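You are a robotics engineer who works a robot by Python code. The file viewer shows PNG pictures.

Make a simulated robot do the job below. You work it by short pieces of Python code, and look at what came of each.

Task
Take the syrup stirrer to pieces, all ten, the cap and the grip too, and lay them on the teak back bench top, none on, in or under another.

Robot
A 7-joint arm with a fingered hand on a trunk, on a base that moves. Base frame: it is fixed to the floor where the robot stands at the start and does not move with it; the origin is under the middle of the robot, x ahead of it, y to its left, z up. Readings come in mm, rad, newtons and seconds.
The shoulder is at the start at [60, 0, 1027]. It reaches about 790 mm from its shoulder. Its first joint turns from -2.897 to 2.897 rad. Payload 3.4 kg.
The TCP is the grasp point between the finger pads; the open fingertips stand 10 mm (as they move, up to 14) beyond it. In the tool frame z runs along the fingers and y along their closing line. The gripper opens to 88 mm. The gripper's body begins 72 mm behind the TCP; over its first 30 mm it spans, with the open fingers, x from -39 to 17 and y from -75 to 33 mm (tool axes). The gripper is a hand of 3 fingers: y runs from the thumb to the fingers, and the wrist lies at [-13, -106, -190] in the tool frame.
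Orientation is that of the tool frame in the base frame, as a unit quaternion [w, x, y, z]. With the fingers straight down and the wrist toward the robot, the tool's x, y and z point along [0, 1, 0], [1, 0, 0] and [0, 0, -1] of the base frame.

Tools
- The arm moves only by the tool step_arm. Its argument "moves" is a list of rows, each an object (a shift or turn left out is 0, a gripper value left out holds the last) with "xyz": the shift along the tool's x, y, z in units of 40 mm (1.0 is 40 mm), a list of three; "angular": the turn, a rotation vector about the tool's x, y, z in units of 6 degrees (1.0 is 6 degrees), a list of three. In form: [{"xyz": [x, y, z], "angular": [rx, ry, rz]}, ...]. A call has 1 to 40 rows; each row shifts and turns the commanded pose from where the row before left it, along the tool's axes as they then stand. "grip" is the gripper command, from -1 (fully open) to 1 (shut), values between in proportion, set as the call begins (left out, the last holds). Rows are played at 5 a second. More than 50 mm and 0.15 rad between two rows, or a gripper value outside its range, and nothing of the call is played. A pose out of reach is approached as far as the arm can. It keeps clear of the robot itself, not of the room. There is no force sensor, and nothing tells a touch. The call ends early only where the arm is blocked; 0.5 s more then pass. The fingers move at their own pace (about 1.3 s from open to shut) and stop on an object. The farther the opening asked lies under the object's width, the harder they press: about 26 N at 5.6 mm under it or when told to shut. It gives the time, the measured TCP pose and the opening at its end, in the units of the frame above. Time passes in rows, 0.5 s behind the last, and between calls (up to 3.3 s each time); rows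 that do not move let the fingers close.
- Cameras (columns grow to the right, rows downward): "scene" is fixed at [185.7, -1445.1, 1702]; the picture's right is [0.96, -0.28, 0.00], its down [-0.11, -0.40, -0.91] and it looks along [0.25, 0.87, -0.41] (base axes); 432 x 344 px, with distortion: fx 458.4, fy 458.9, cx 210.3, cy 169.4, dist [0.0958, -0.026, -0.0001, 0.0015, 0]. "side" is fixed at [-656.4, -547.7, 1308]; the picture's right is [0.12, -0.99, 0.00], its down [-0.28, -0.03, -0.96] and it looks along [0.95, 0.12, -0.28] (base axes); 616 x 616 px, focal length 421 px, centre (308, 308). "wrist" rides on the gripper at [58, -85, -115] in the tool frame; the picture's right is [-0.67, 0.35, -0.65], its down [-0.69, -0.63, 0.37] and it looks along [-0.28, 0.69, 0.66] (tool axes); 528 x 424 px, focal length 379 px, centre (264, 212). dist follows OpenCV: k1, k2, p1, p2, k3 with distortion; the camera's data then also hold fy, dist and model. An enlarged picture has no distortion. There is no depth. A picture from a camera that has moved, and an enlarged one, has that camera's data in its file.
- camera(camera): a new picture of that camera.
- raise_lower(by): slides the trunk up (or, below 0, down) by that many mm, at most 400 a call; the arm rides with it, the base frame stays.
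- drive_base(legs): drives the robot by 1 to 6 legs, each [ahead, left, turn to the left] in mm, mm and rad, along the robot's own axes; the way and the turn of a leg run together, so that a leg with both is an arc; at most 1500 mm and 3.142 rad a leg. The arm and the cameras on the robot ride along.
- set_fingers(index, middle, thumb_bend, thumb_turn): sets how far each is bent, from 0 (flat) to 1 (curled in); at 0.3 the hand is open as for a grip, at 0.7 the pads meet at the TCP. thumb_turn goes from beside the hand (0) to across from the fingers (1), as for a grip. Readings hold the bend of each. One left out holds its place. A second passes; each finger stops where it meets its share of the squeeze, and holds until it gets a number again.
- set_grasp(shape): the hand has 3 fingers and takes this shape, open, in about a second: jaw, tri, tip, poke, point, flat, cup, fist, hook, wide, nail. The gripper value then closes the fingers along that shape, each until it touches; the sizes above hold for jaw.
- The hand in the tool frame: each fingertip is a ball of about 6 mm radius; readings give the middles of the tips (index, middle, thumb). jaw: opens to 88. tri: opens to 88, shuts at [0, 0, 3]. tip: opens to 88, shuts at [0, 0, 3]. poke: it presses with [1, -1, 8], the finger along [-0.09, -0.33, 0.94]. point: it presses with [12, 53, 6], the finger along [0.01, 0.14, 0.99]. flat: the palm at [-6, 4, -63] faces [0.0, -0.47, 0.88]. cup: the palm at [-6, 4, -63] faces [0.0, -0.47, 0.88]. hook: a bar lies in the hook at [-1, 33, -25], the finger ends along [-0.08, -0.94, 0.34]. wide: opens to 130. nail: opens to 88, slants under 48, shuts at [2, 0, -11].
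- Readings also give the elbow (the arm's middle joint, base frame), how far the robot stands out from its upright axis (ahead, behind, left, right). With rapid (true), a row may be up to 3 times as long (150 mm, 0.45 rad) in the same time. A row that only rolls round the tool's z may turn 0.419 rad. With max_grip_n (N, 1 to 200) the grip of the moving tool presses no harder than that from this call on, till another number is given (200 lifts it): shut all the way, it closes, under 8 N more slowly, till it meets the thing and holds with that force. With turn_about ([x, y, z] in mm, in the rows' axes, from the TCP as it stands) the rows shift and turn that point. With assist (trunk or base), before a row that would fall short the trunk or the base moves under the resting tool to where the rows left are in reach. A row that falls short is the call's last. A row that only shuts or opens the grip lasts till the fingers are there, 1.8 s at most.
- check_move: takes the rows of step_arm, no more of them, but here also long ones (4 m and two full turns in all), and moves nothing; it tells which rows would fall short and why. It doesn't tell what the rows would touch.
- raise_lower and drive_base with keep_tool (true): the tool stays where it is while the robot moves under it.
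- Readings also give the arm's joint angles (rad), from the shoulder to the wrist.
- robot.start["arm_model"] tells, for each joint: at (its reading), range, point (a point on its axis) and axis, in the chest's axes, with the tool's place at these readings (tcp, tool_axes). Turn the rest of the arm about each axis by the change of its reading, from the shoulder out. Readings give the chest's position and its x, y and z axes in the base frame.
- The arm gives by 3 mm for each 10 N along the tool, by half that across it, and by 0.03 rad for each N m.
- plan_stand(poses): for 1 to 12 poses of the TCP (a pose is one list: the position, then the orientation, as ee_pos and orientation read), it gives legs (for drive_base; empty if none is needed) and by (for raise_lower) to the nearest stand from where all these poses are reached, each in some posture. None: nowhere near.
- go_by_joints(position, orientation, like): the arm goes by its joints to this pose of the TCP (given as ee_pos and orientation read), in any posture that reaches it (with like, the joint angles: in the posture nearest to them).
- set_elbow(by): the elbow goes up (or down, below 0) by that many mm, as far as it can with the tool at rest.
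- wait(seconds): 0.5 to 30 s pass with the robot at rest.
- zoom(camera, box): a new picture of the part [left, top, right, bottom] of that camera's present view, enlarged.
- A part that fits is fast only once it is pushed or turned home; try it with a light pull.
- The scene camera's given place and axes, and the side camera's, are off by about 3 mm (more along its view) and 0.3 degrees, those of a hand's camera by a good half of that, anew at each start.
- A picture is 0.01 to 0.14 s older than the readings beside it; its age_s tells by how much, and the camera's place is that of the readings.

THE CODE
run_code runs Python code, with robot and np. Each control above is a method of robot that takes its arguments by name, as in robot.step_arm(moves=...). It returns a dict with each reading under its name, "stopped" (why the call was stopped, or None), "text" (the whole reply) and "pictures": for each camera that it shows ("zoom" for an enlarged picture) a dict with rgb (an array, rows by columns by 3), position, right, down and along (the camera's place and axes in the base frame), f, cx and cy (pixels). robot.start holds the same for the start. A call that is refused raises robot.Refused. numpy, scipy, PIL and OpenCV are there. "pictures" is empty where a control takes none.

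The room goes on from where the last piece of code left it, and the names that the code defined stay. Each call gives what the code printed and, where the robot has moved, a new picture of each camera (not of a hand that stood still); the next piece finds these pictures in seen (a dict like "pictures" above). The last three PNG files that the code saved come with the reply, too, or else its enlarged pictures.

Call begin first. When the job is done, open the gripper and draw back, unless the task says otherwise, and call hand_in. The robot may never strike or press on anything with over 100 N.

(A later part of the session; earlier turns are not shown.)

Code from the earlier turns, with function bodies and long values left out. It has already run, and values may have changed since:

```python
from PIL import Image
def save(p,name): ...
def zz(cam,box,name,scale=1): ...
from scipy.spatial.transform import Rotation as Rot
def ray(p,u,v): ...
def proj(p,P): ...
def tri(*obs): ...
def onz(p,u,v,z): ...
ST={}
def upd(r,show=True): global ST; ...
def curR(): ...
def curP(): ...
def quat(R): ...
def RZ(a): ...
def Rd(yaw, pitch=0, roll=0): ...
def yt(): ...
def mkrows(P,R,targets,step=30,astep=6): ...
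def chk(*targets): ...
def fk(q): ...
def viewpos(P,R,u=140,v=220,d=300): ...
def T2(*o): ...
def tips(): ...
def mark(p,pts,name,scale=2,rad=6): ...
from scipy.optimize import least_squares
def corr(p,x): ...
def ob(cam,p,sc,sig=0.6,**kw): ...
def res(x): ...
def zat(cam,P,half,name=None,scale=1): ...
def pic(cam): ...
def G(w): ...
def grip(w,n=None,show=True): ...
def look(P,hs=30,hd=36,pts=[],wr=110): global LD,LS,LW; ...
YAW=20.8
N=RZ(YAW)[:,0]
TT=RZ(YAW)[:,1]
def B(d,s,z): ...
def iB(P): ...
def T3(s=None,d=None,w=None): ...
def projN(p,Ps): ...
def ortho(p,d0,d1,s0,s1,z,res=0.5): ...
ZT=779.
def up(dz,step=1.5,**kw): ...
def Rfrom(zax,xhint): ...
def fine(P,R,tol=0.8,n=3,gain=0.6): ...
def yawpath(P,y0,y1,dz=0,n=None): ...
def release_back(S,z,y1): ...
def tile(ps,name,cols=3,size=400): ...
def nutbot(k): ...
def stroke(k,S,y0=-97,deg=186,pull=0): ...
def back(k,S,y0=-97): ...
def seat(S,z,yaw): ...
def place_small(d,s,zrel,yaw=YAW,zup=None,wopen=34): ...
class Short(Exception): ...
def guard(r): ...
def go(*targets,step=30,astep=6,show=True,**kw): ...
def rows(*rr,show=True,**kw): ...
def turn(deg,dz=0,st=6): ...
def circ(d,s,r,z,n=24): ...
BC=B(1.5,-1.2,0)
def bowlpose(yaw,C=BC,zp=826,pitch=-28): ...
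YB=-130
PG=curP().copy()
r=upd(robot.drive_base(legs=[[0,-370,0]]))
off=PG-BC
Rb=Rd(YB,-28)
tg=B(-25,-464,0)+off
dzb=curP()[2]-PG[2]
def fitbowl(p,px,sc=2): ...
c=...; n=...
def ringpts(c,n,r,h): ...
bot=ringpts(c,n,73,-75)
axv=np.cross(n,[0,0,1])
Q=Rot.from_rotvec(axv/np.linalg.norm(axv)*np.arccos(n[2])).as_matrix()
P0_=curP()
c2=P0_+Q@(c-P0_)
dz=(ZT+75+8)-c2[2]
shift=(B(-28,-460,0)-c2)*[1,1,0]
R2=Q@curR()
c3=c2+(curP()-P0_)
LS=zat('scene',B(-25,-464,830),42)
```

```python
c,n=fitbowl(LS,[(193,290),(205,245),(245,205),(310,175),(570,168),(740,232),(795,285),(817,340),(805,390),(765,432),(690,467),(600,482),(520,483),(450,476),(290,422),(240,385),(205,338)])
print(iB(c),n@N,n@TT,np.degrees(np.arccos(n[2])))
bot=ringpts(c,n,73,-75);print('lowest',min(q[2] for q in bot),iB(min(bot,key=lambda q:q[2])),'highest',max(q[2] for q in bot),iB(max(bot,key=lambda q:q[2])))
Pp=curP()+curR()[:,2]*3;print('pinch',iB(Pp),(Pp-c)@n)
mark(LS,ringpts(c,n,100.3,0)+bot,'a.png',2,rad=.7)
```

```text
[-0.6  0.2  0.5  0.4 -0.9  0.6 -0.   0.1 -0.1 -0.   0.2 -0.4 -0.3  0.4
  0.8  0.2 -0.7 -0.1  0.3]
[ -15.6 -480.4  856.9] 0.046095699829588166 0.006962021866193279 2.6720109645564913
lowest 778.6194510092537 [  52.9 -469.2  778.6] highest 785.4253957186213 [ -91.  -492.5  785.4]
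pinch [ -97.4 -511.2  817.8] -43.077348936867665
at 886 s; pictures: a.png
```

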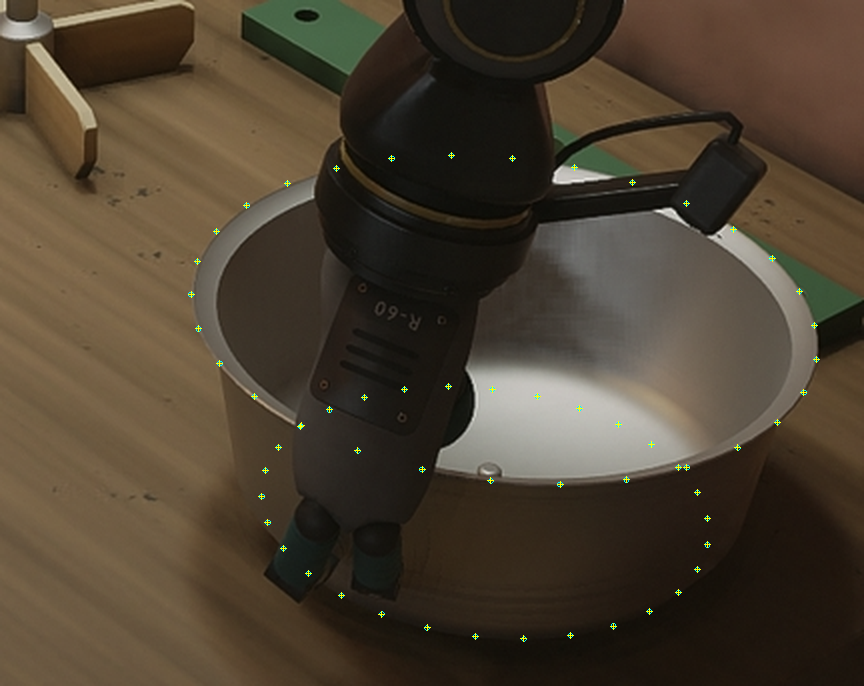

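```python
up(-7,step=1.5)
grip(10,show=False);grip(22,show=False);grip(38)
u=(curP()-c)*[1,1,0];u/=np.linalg.norm(u);w=u*0.191+np.array([0,0,.982])
P1=curP()
go((P1+w*40,None),step=5)
PS=[zat('scene',B(-15,-480,850),44)]
go((P1+w*110,None),step=12)
PS+=[zat('scene',B(-15,-480,850),44)]
tile(PS,'a.png',2,700)
```

```text
t 888.0 pos [643.2, -308.1, 814.5] yaw/tilt (-135.9, 30.2) w 0.0 stop None
t 891.2 pos [643.2, -308.0, 814.2] yaw/tilt (-136.4, 30.2) w 36.6 stop None
tips [[6.3, 25.4, 2.8], [-6.3, 23.9, 2.3], [0.5, -24.7, 0.9]] bend [0.53, 0.53, 0.55, 1.0]
t 893.5 pos [637.7, -313.8, 852.5] yaw/tilt (-136.5, 29.9) w 36.2 stop None
t 895.2 pos [628.1, -322.8, 923.3] yaw/tilt (-136.4, 30.1) w 36.2 stop None
at 895 s; pictures: scene, wrist, side, a.png
```

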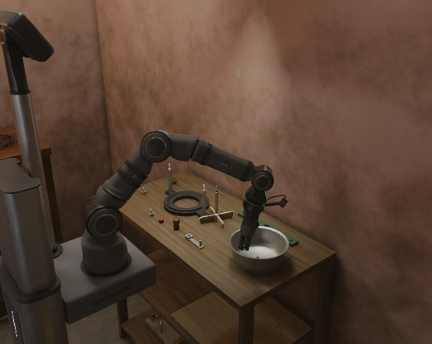

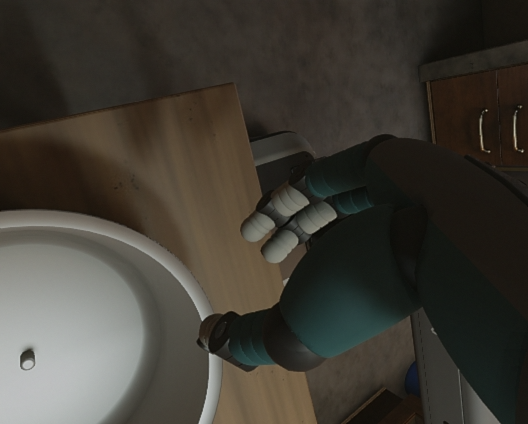

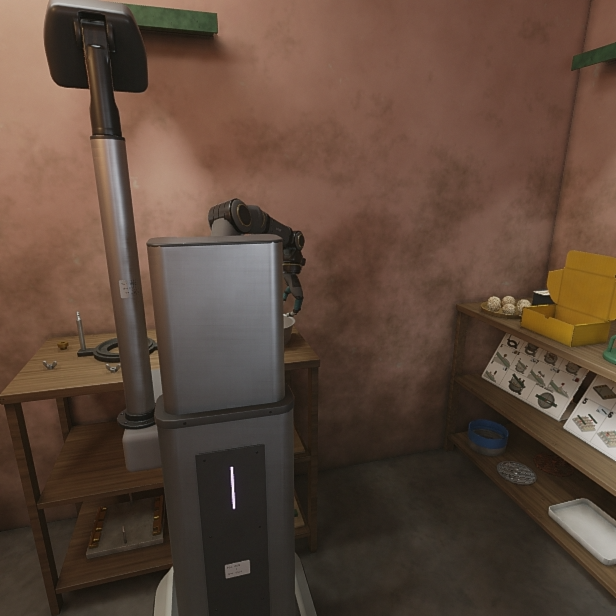

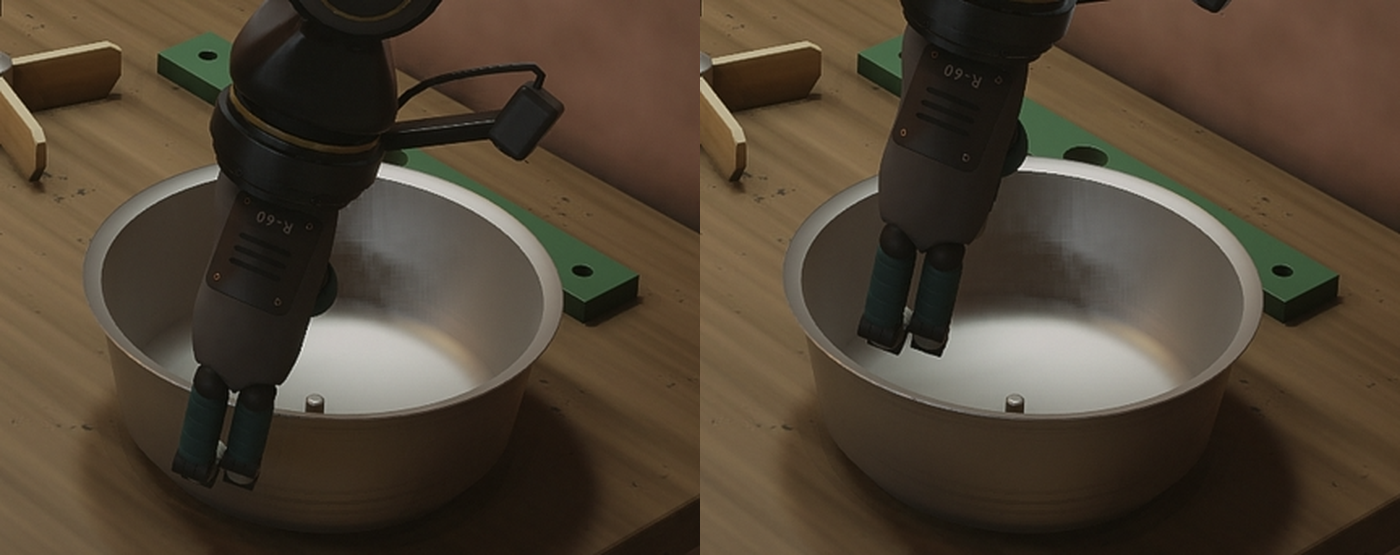

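```python
go((curP()*[1,1,0]+[0,0,1040],None),step=20)
grip(88,show=False)
Pv=B(-120,-330,1120)
go((Pv,Rd(-100,0)),astep=7)
V1=pic('wrist')
go((Pv,Rd(-150,0)),astep=7)
V2=pic('wrist')
go((Pv,Rd(-60,0)),astep=7)
V3=pic('wrist')
tile([V1,V2,V3],'a.png',3,528)
zz('scene',[0,100,130,320],'b.png',2)
```

```text
t 896.9 pos [626.3, -323.3, 1037.4] yaw/tilt (-136.3, 29.9) w 36.2 stop None
t 904.8 pos [558.1, -147.1, 1122.2] yaw/tilt (-100.0, 0.2) w 81.3 stop None
!!STOP time_s: 906.1
ee_pos: [558.1, -147.2, 1122.1]
orientation: [-0.001, 0.98, -0.2, 0.003]
gripper_width: 81.3
shape: tri
bend: [0.31, 0.3, 0.35, 0.97]
fingertips: [[8.1, 48.5, 3.1], [-7.1, 49.9, 2.0], [-0.8, -49.8, 0.0]]
joint angles: [-0.773, 0.555, -1.119, 1.162, -0.094, 2.009, 1.976]
elbow: [289.7, -115.8, 1241.5]
out of reach, approached as far as the arm can: row 3 (row 3: joint 6 at its end (1 is at the shoulder); short by 0.0 mm and 0.087 rad)
joints allow a turn about the tool's z of: [0.0, -4.363]
trunk travel left (down, up): [-501.0, 89.0]
robot x, y, heading: [149.1, -260.9, 0.381]
stands out: [557.0, 272.0, 279.0, 275.0]
chest position: [147.8, -259.3, 1027.1]
chest axes: [[0.9278, 0.373, 0.0002], [-0.373, 0.9278, -0.0007], [-0.0004, 0.0005, 1.0]]
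Traceback (most recent call last):
  File "code89", line 7, in <module>
    go((Pv,Rd(-150,0)),astep=7)
    ~~^^^^^^^^^^^^^^^^^^^^^^^^^
  File "code49", line 9, in go
    r=upd(robot.step_arm(moves=rw[i:i+40],**kw),show=False);guard(r)
                                                            ~~~~~^^^
  File "code49", line 5, in guard
    print('!!STOP',r['text']);raise Short()
                              ^^^^^^^^^^^^^
Short
at 906 s; pictures: scene, wrist, side
```

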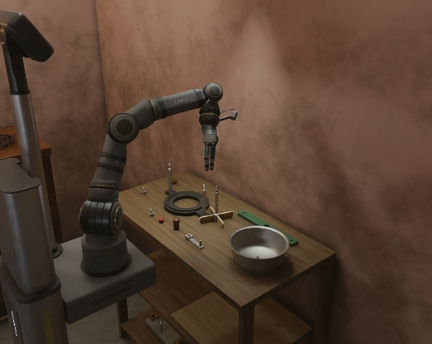

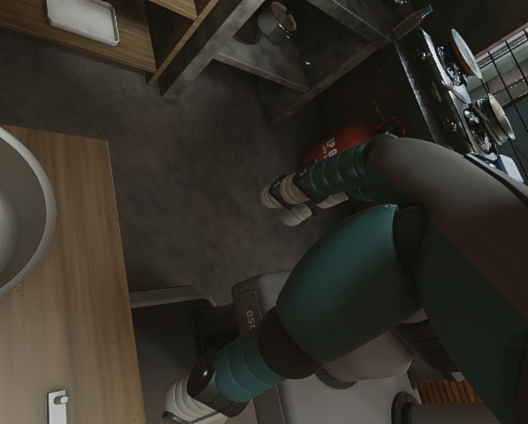

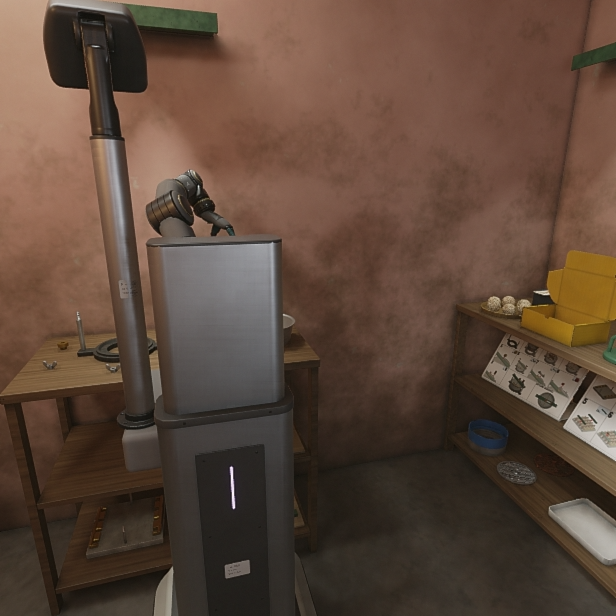

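```python
go((Pv,Rd(-40,0)),astep=7)
V3=pic('wrist')
go((Pv,Rd(40,0)),(Pv,Rd(110,0)),astep=7)
V4=pic('wrist')
go((Pv,Rd(125,20)),astep=7)
V5=pic('wrist')
tile([V1,V3,V4,V5],'a.png',2,700)
p=zz('scene',[0,100,150,220],'b.png',2)
```

```text
t 910.9 pos [558.0, -145.6, 1119.3] yaw/tilt (-40.1, 0.2) w 81.3 stop None
t 916.2 pos [557.7, -148.4, 1118.3] yaw/tilt (110.0, 0.1) w 81.3 stop None
t 918.4 pos [556.7, -145.5, 1121.4] yaw/tilt (124.8, 19.8) w 81.3 stop None
at 920 s; pictures: scene, wrist, side, a.png, b.png
```

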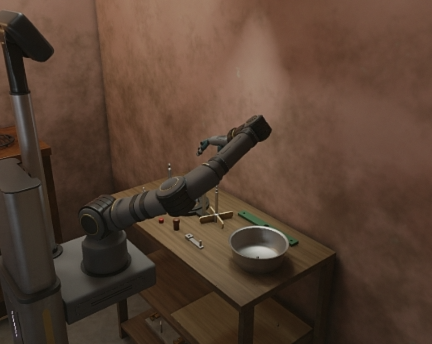

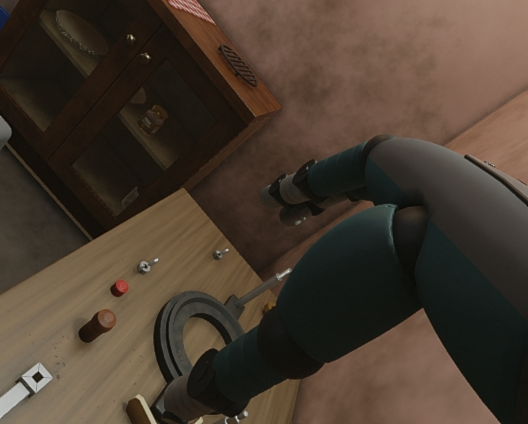

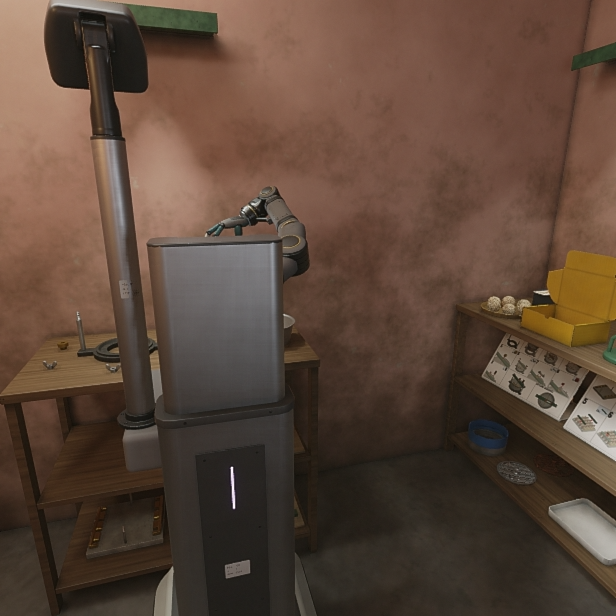

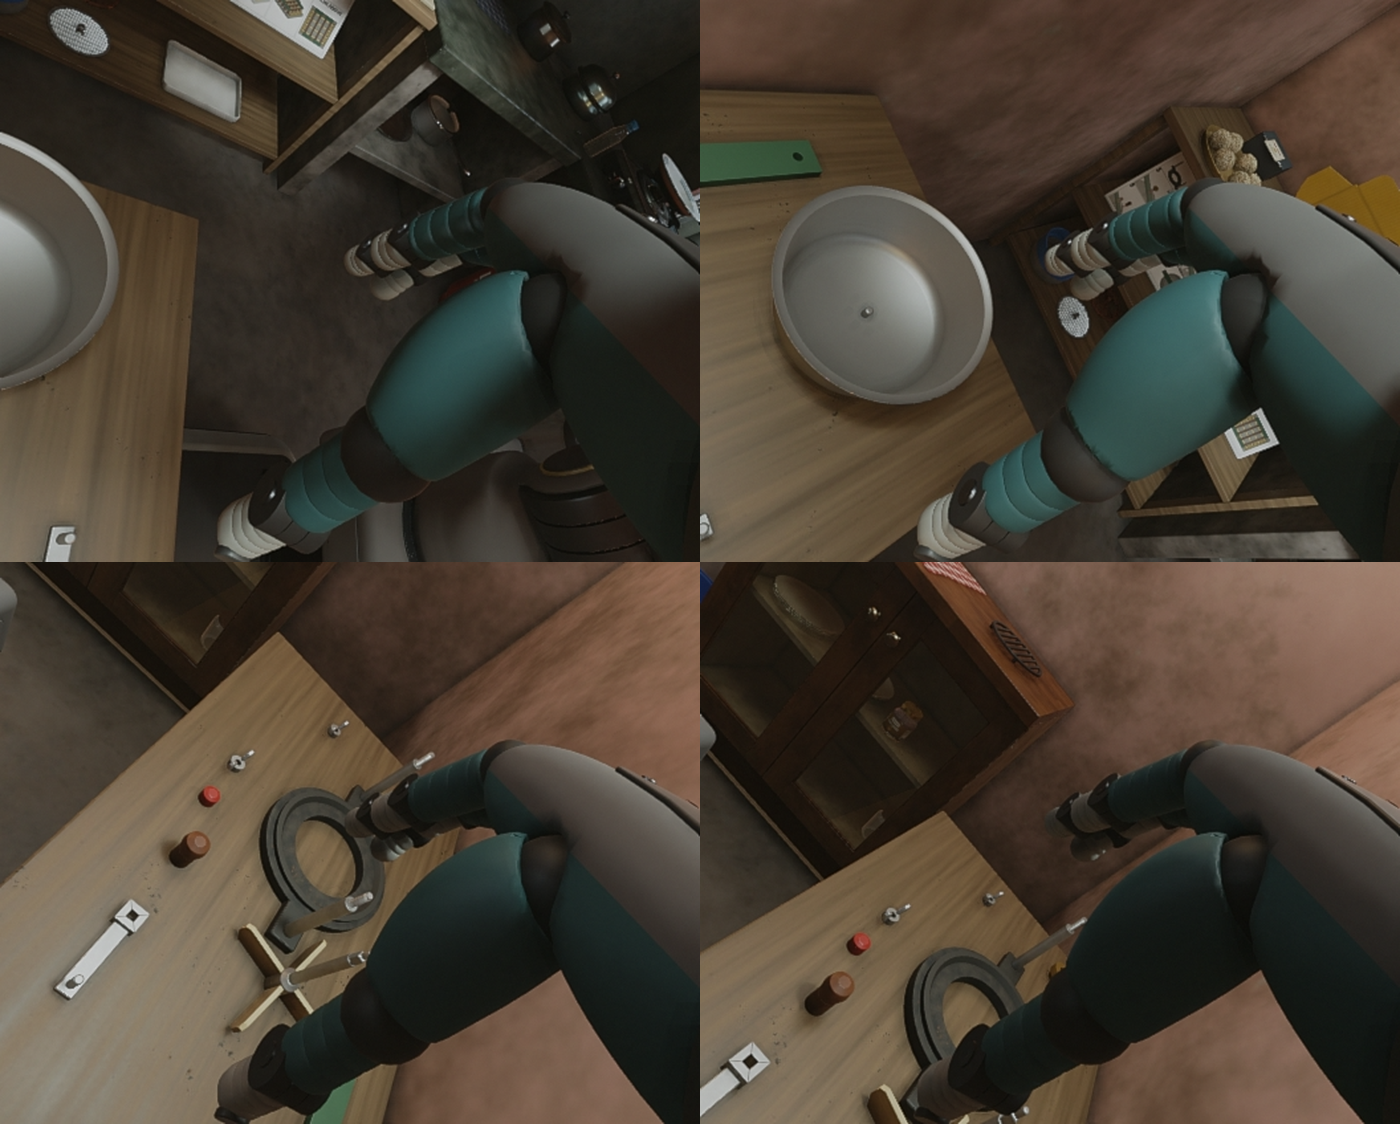

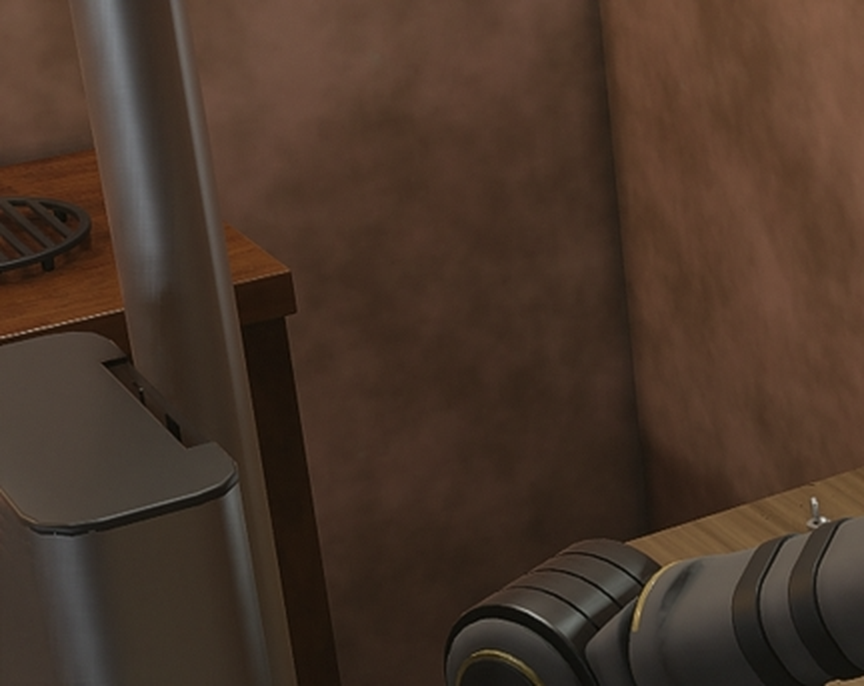

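```python
go((Pv,Rd(70,0)),(Pv,Rd(YAW)),astep=7)
upd(robot.set_elbow(by=100),False);print(ST['elbow'])
grip(34,show=False)
R=Rd(YAW)
print(chk((B(-160,5,1000),R),(B(-160,5,789),R),(B(-150,50,789),R)))
go((B(-160,5,1000),R),(B(-160,5,840),R),step=22)
NP=B(-160,5,789)
LS=zat('scene',NP,12);mark(LS,[],'a.png',2);LW=zat('wrist',NP,70);mark(LW,[],'b.png',1.6)
```

```text
t 926.6 pos [560.3, -147.5, 1119.7] yaw/tilt (20.8, 0.3) w 81.3 stop None
[169.1, -290.9, 1282.9]
every row is in reach
fingertips at the last pose, as now bent (base frame): [[410.0, 211.0, 785.0], [414.0, 198.0, 786.0], [378.0, 193.0, 787.0]]
t 935.1 pos [398.2, 153.2, 838.6] yaw/tilt (20.7, 0.1) w 32.5 stop None
at 935 s; pictures: scene, wrist, side, a.png, b.png
```

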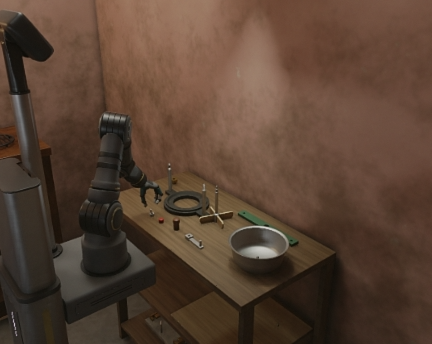

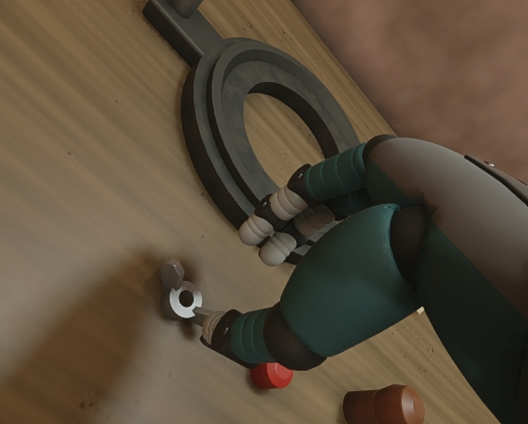

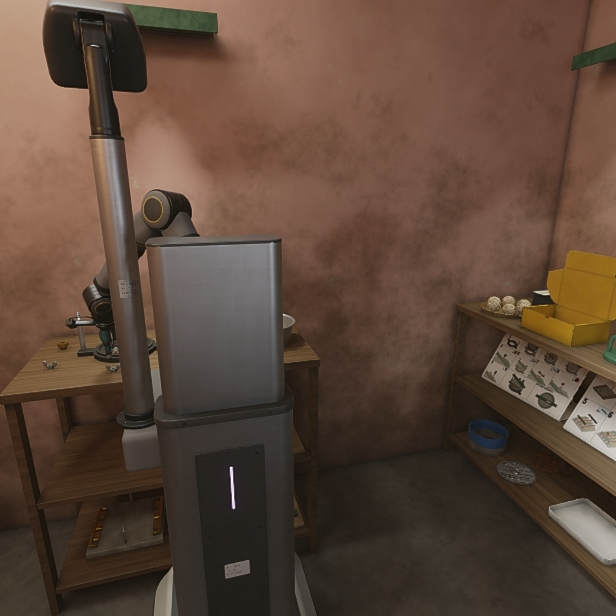

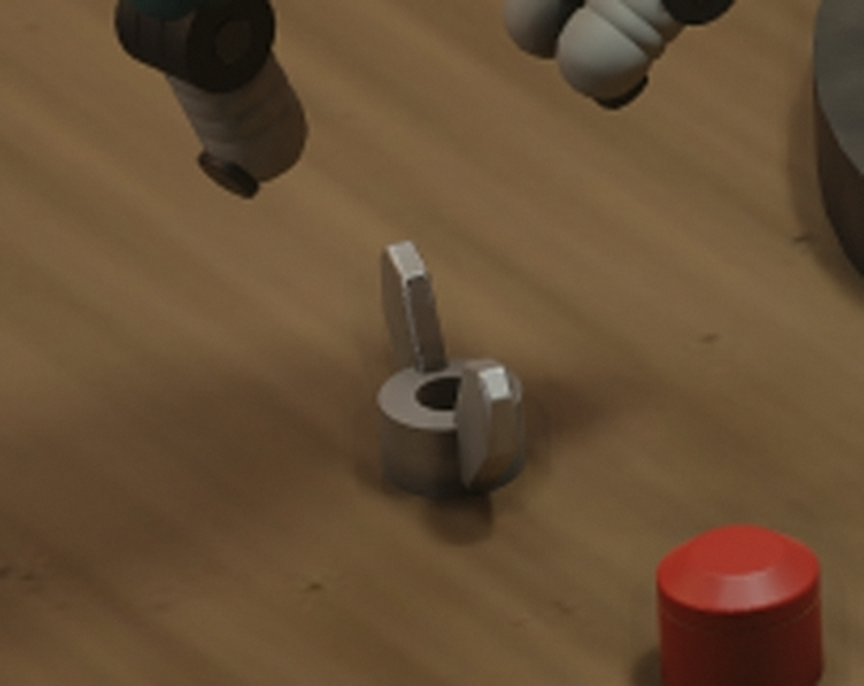

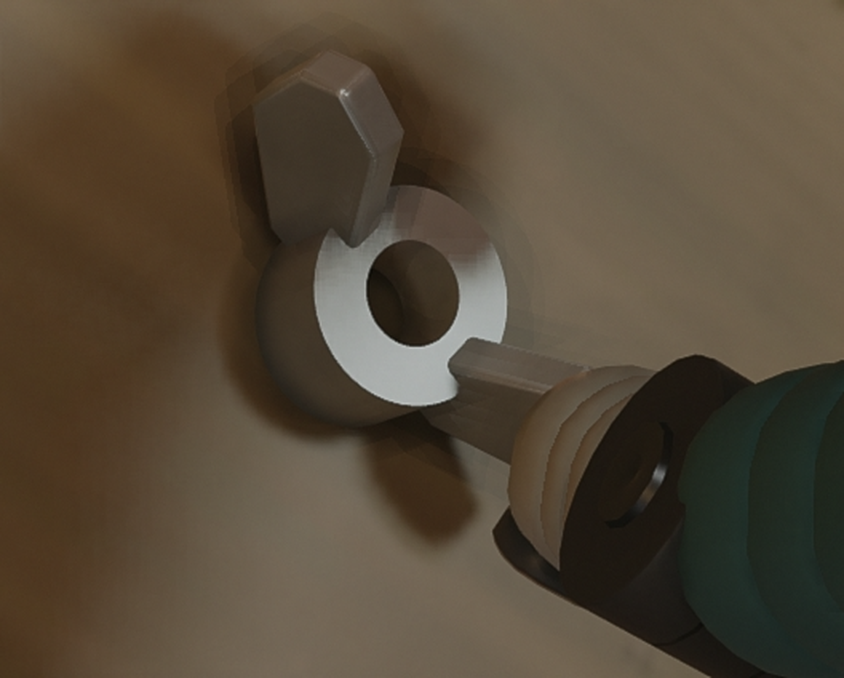

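```python
nt,e=T3((450,394),None,(413,293));print(nt,iB(nt),e)
R=Rd(17)
tg=np.array([nt[0],nt[1],790.3])
go((tg+[0,0,25],R));go((tg+[0,0,4],R),step=6);go((tg,R),step=2)
print(curP()-tg)
grip(22,show=False);grip(0,8)
up(35,step=5)
p=zat('scene',curP(),14);mark(p,[],'b.png',1.3)
place_small(-150,50,789.7,yaw=17)
```

```text
[400.2 154.8 788.5] [-160.2    7.8  788.5] [0.1, 0.1]
t 935.8 pos [400.9, 155.3, 816.7] yaw/tilt (17.4, 0.1) w 32.5 stop None
t 937.1 pos [399.5, 153.9, 793.7] yaw/tilt (16.8, 0.6) w 32.5 stop None
t 938.0 pos [400.6, 154.0, 790.5] yaw/tilt (16.7, 0.6) w 32.5 stop None
[ 0.4 -0.8  0.2]
t 940.5 pos [400.6, 153.5, 790.8] yaw/tilt (16.7, 0.6) w 7.3 stop None
tips [[7.1, 9.8, 3.7], [-7.0, 9.5, 3.6], [-0.5, -12.5, 3.2]] bend [0.65, 0.66, 0.66, 1.0]
t 942.4 pos [400.8, 154.6, 824.0] yaw/tilt (16.8, 0.6) w 8.1 stop None
t 945.9 pos [395.1, 199.6, 790.7] yaw/tilt (17.2, 0.5) w 7.5 stop None
t 950.1 pos [395.6, 197.6, 833.7] yaw/tilt (17.4, 0.3) w 33.9 stop None
at 950 s; pictures: scene, wrist, side, b.png, a.png
```

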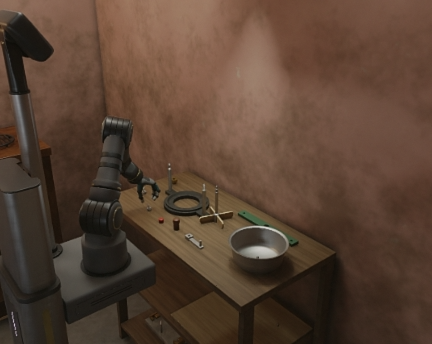

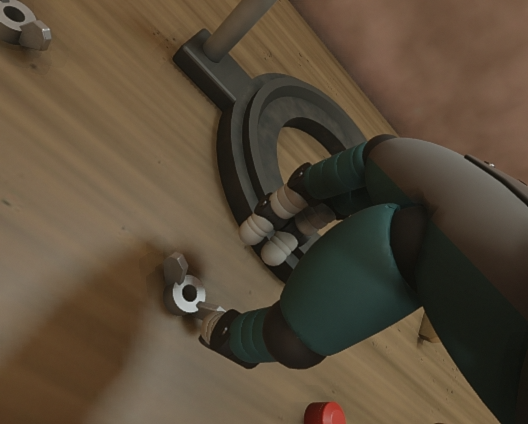

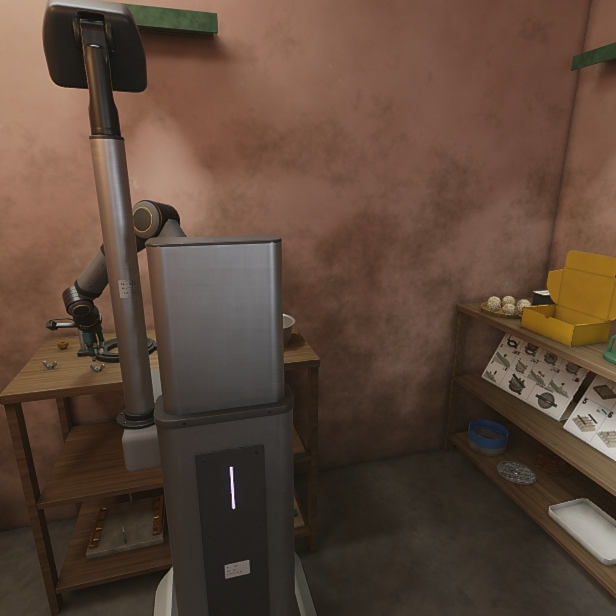

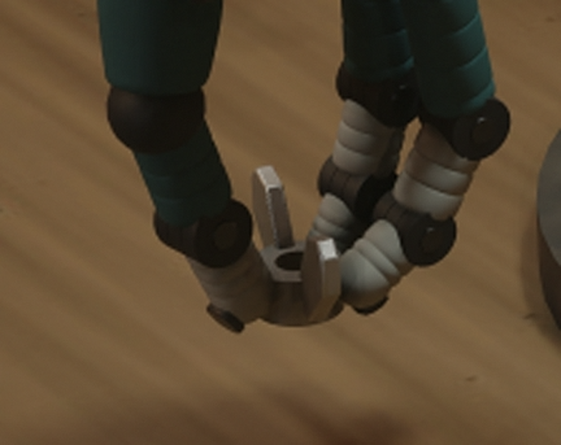

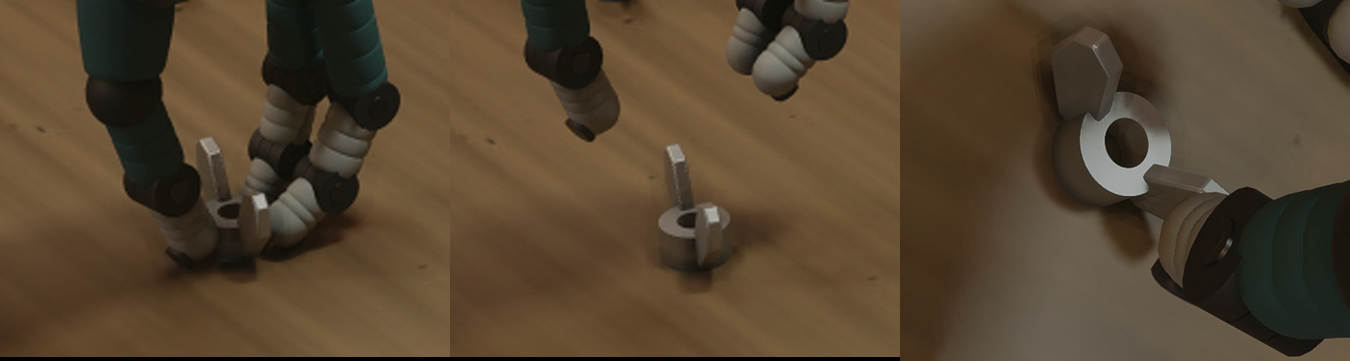

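```python
go((curP()*[1,1,0]+[0,0,1050],None),step=20)
upd(robot.set_grasp(shape='jaw'),False);grip(88,show=False)
go((B(-130,-150,1180),Rd(YAW)))
V1=pic('wrist')
r=upd(robot.drive_base(legs=[[-150,0,0]]));guard(r)
upd(robot.wait(seconds=5))
p=zz('scene',[95,140,345,320],'a.png',3)
LS=zat('scene',B(0,-50,800),62);mark(LS,[],'b.png',2.4)
Image.fromarray(V1['rgb']).resize((1056,848),Image.LANCZOS).save('c.png')
```

```text
t 952.8 pos [395.9, 198.6, 1051.4] yaw/tilt (17.2, 0.1) w 33.9 stop None
t 956.2 pos [484.4, 15.6, 1181.0] yaw/tilt (21.2, 0.0) w 81.1 stop None
t 958.0 pos [343.8, -39.6, 1182.0] yaw/tilt (21.0, 0.0) w 81.1 stop None
t 963.1 pos [344.3, -39.4, 1181.8] yaw/tilt (21.0, 0.2) w 81.1 stop None
at 964 s; pictures: scene, wrist, side, a.png, b.png, c.png
```

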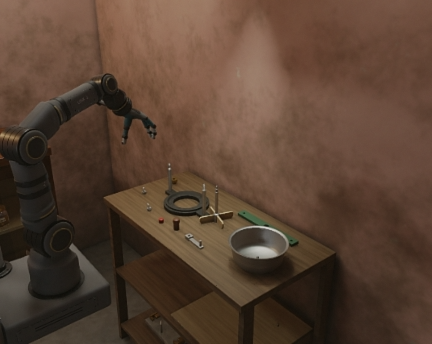

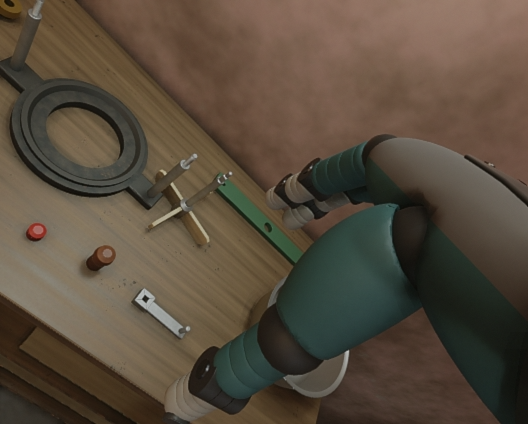

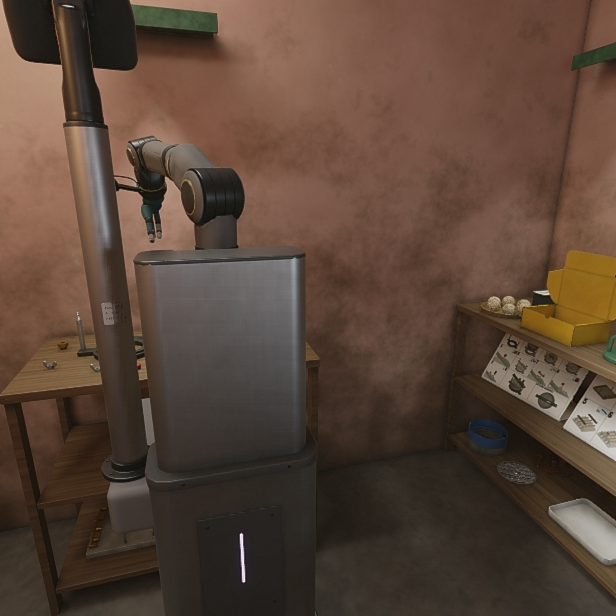

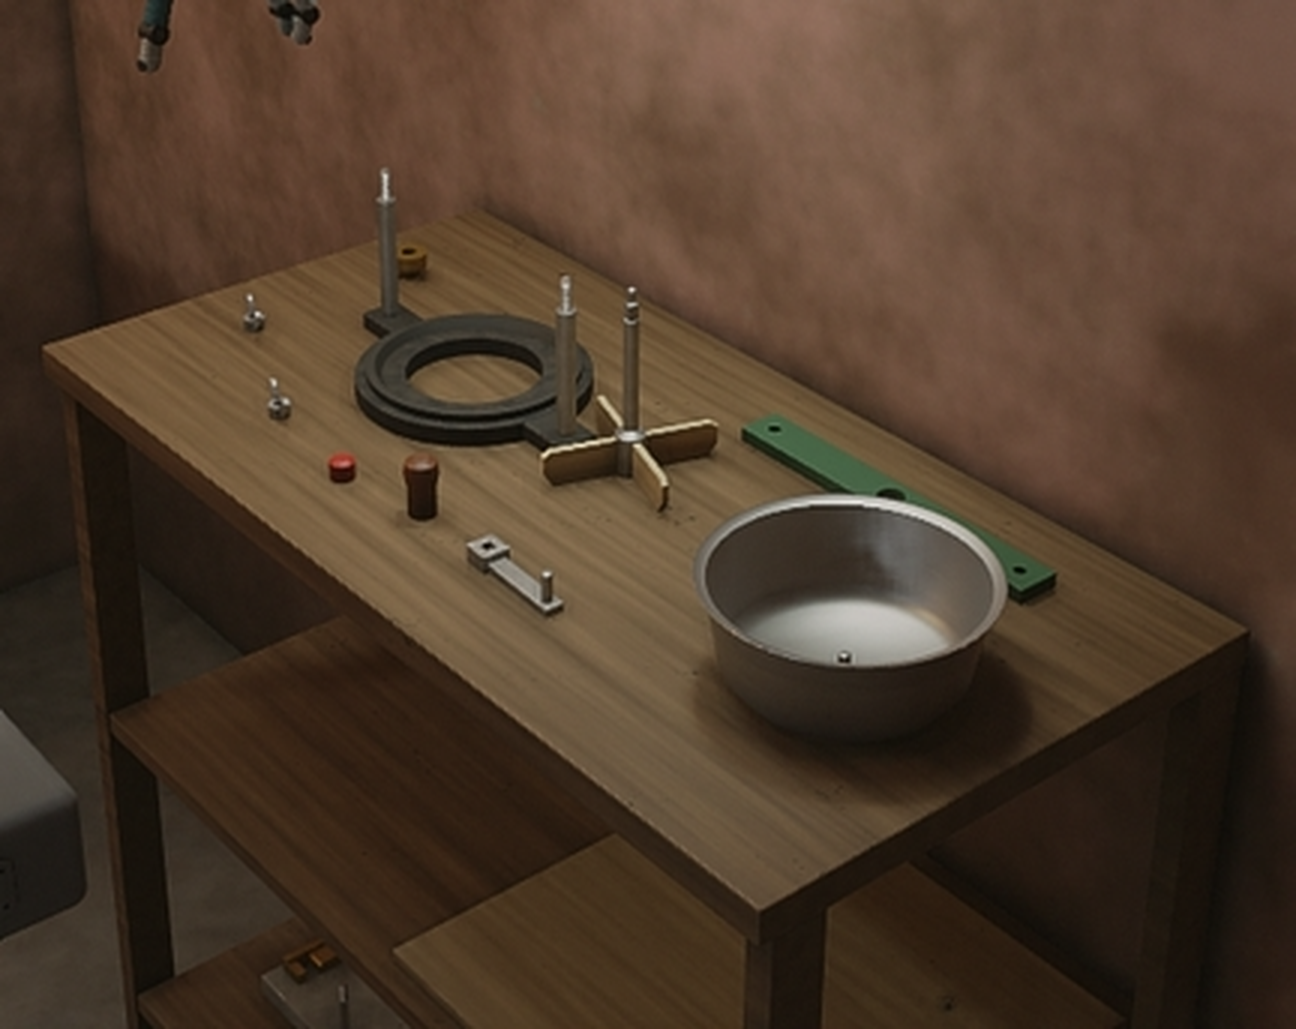

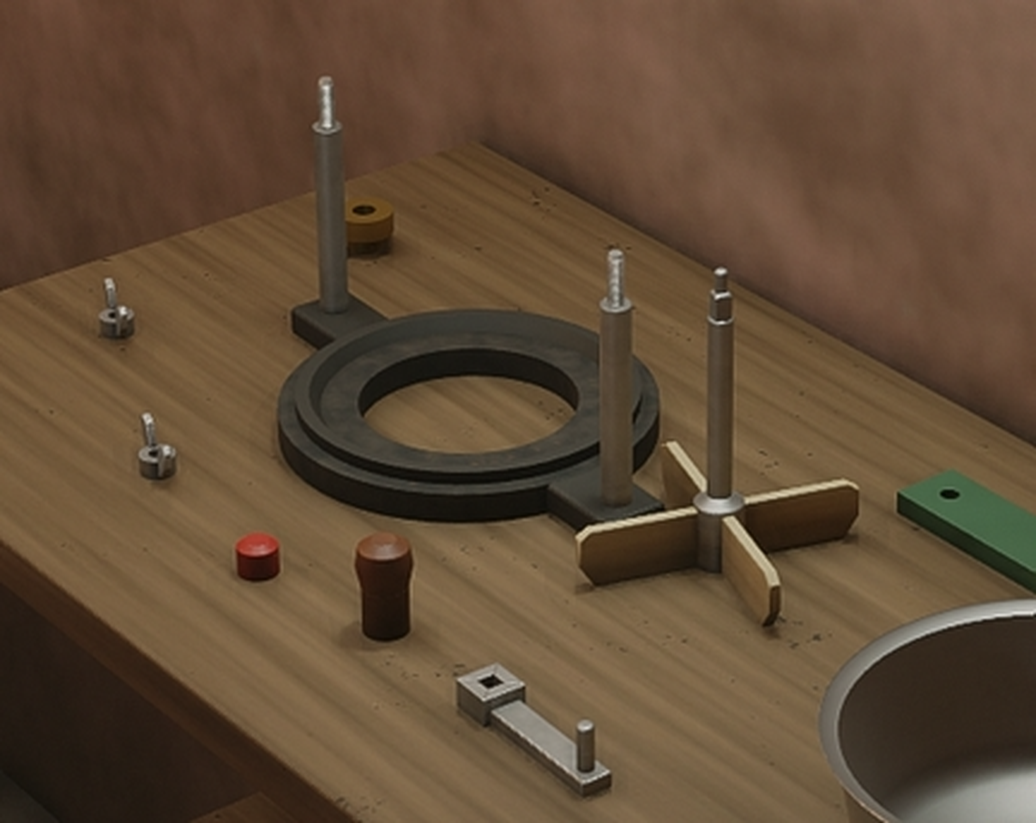

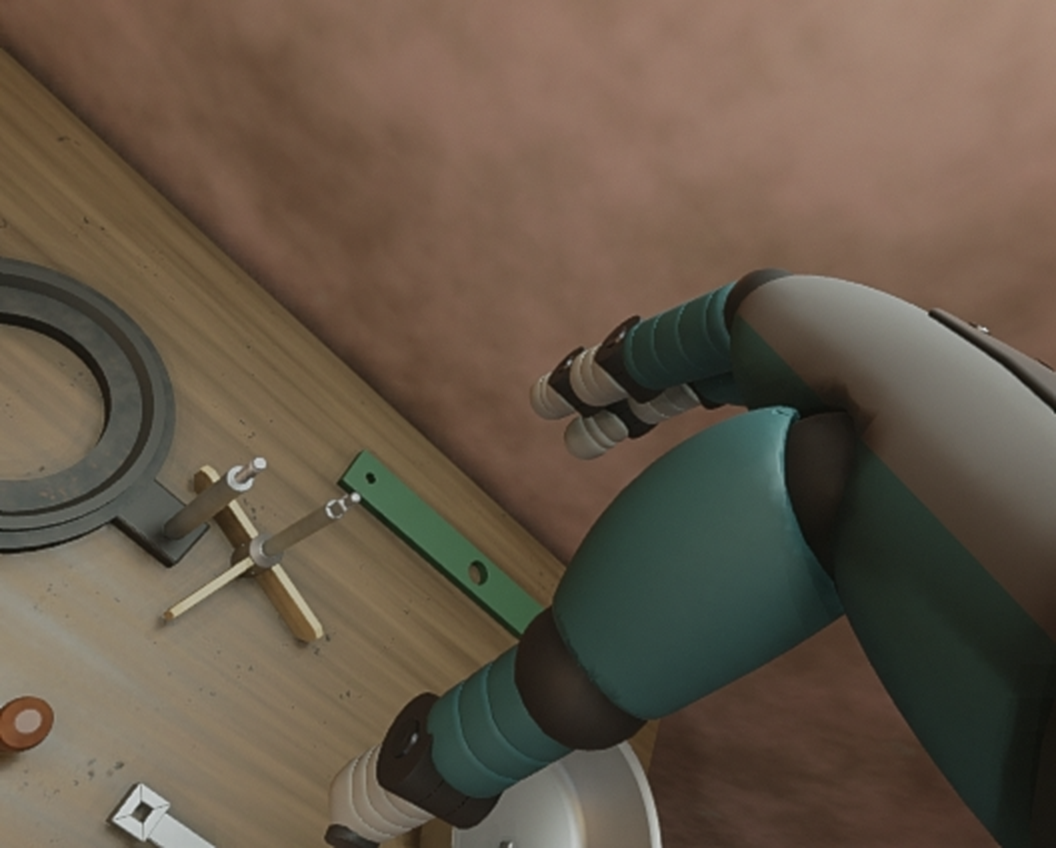

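```python
top,e=tri((LS,720/2.4,270/2.4),(V1,356/2,497/2));print('paddle top',iB(top),e)
hub,e=tri((LS,720/2.4,497/2.4),(V1,264/2,550/2));print('hub top',iB(hub),e)
for nm,s_,w_ in (('left blade',(668,442),(205,467)),('near blade',(580,533),(170,615)),('right blade',(774,585),(317,633))):
    q,e=tri((LS,s_[0]/2.4,s_[1]/2.4),(V1,w_[0]/2,w_[1]/2));print(nm,iB(q),e)
print('foot corners',iB(onz(V1,172/2,565/2,795)),iB(onz(V1,208/2,528/2,795)))
print('right stud',iB(tri((LS,616/2.4,253/2.4),(V1,260/2,464/2))[0]))
p=zat('wrist',B(20,-170,800),60);mark(p,[],'a.png',1.8)
```

```text
paddle top [  20.8 -177.8  931.2] [0.5, 0.5]
hub top [  21.1 -176.7  811.9] [1.0, 1.0]
left blade [  41.  -111.2  806. ] [0.1, 0.1]
near blade [ -46.5 -158.1  807.1] [1.7, 1.7]
right blade [   2.9 -242.3  803.3] [0.0, 0.0]
foot corners [ -19.2 -139.5  795. ] [  14.8 -140.7  795. ]
right stud [  -0.2 -126.1  925.2]
at 966 s; pictures: a.png
```

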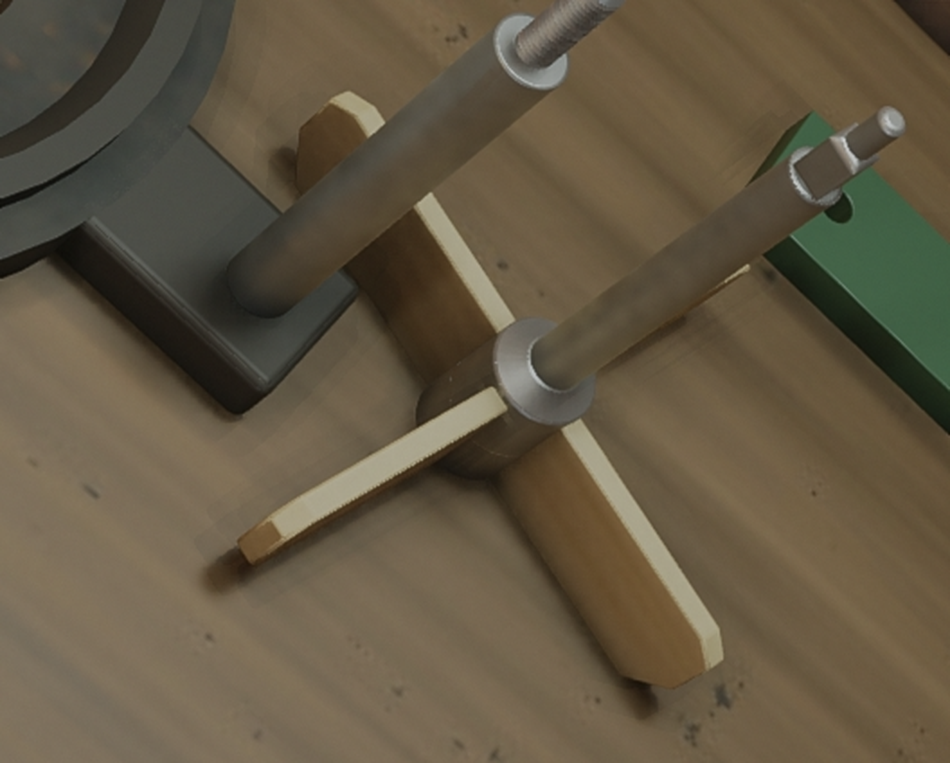

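```python
r=upd(robot.drive_base(legs=[[140,0,0]]));guard(r)
upd(robot.set_grasp(shape='tri'),False);grip(36,show=False)
R=Rd(YAW)
tg=np.array([*((top[:2]+hub[:2])/2),896.])
go((tg+[0,0,120],R),(tg+[0,0,60],R),step=22)
LS=zat('scene',tg,22);mark(LS,[top],'a.png',2,rad=1);LW=zat('wrist',top-[0,0,20],70);mark(LW,[top],'b.png',1.6,rad=.5)
```

```text
t 969.7 pos [473.0, 11.1, 1181.7] yaw/tilt (21.0, 0.2) w 81.1 stop None
t 975.8 pos [634.2, 44.9, 954.4] yaw/tilt (21.0, 0.2) w 36.6 stop None
at 976 s; pictures: scene, wrist, side, a.png, b.png
```

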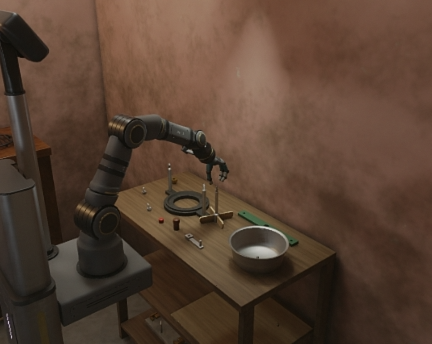

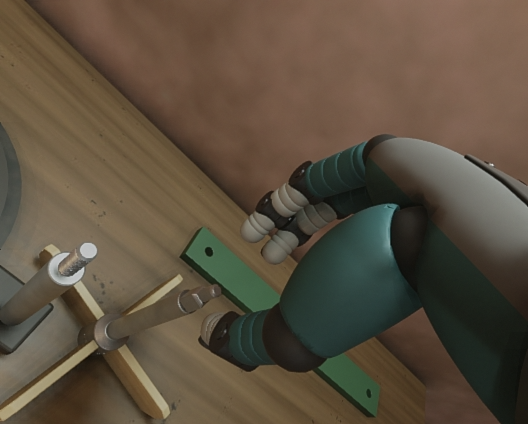

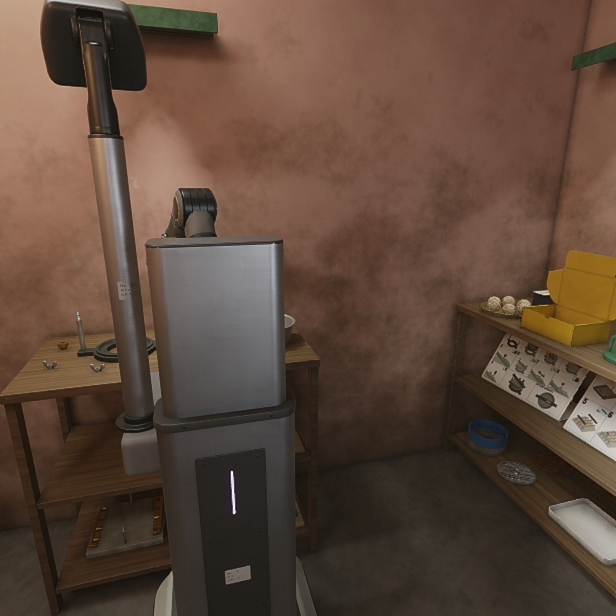

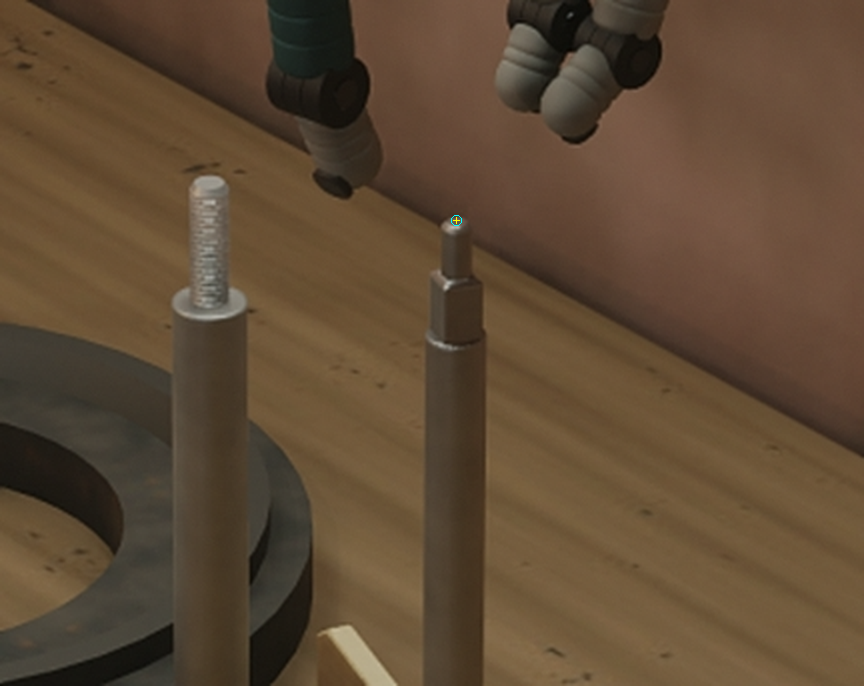

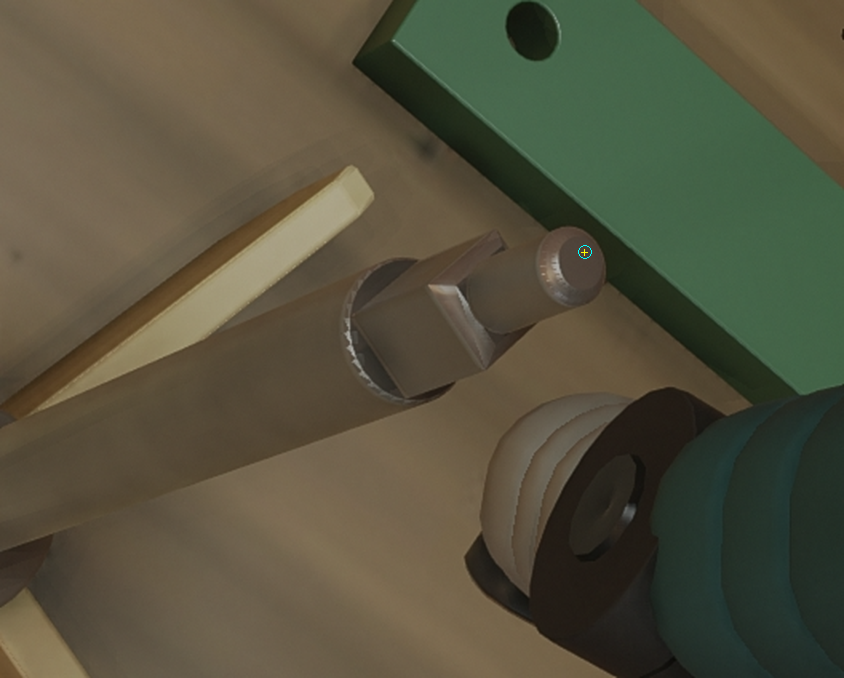

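```python
print(curP(), tg, top)
print(iB(tg), iB(top))
zz('scene',[95,140,345,320],'a.png',3)
```

```text
[634.2  44.9 954.4] [635.25  46.15 896.  ] [635.3  45.6 931.2]
[  21.  -177.3  896. ] [  20.8 -177.8  931.2]
at 976 s; pictures: a.png
```

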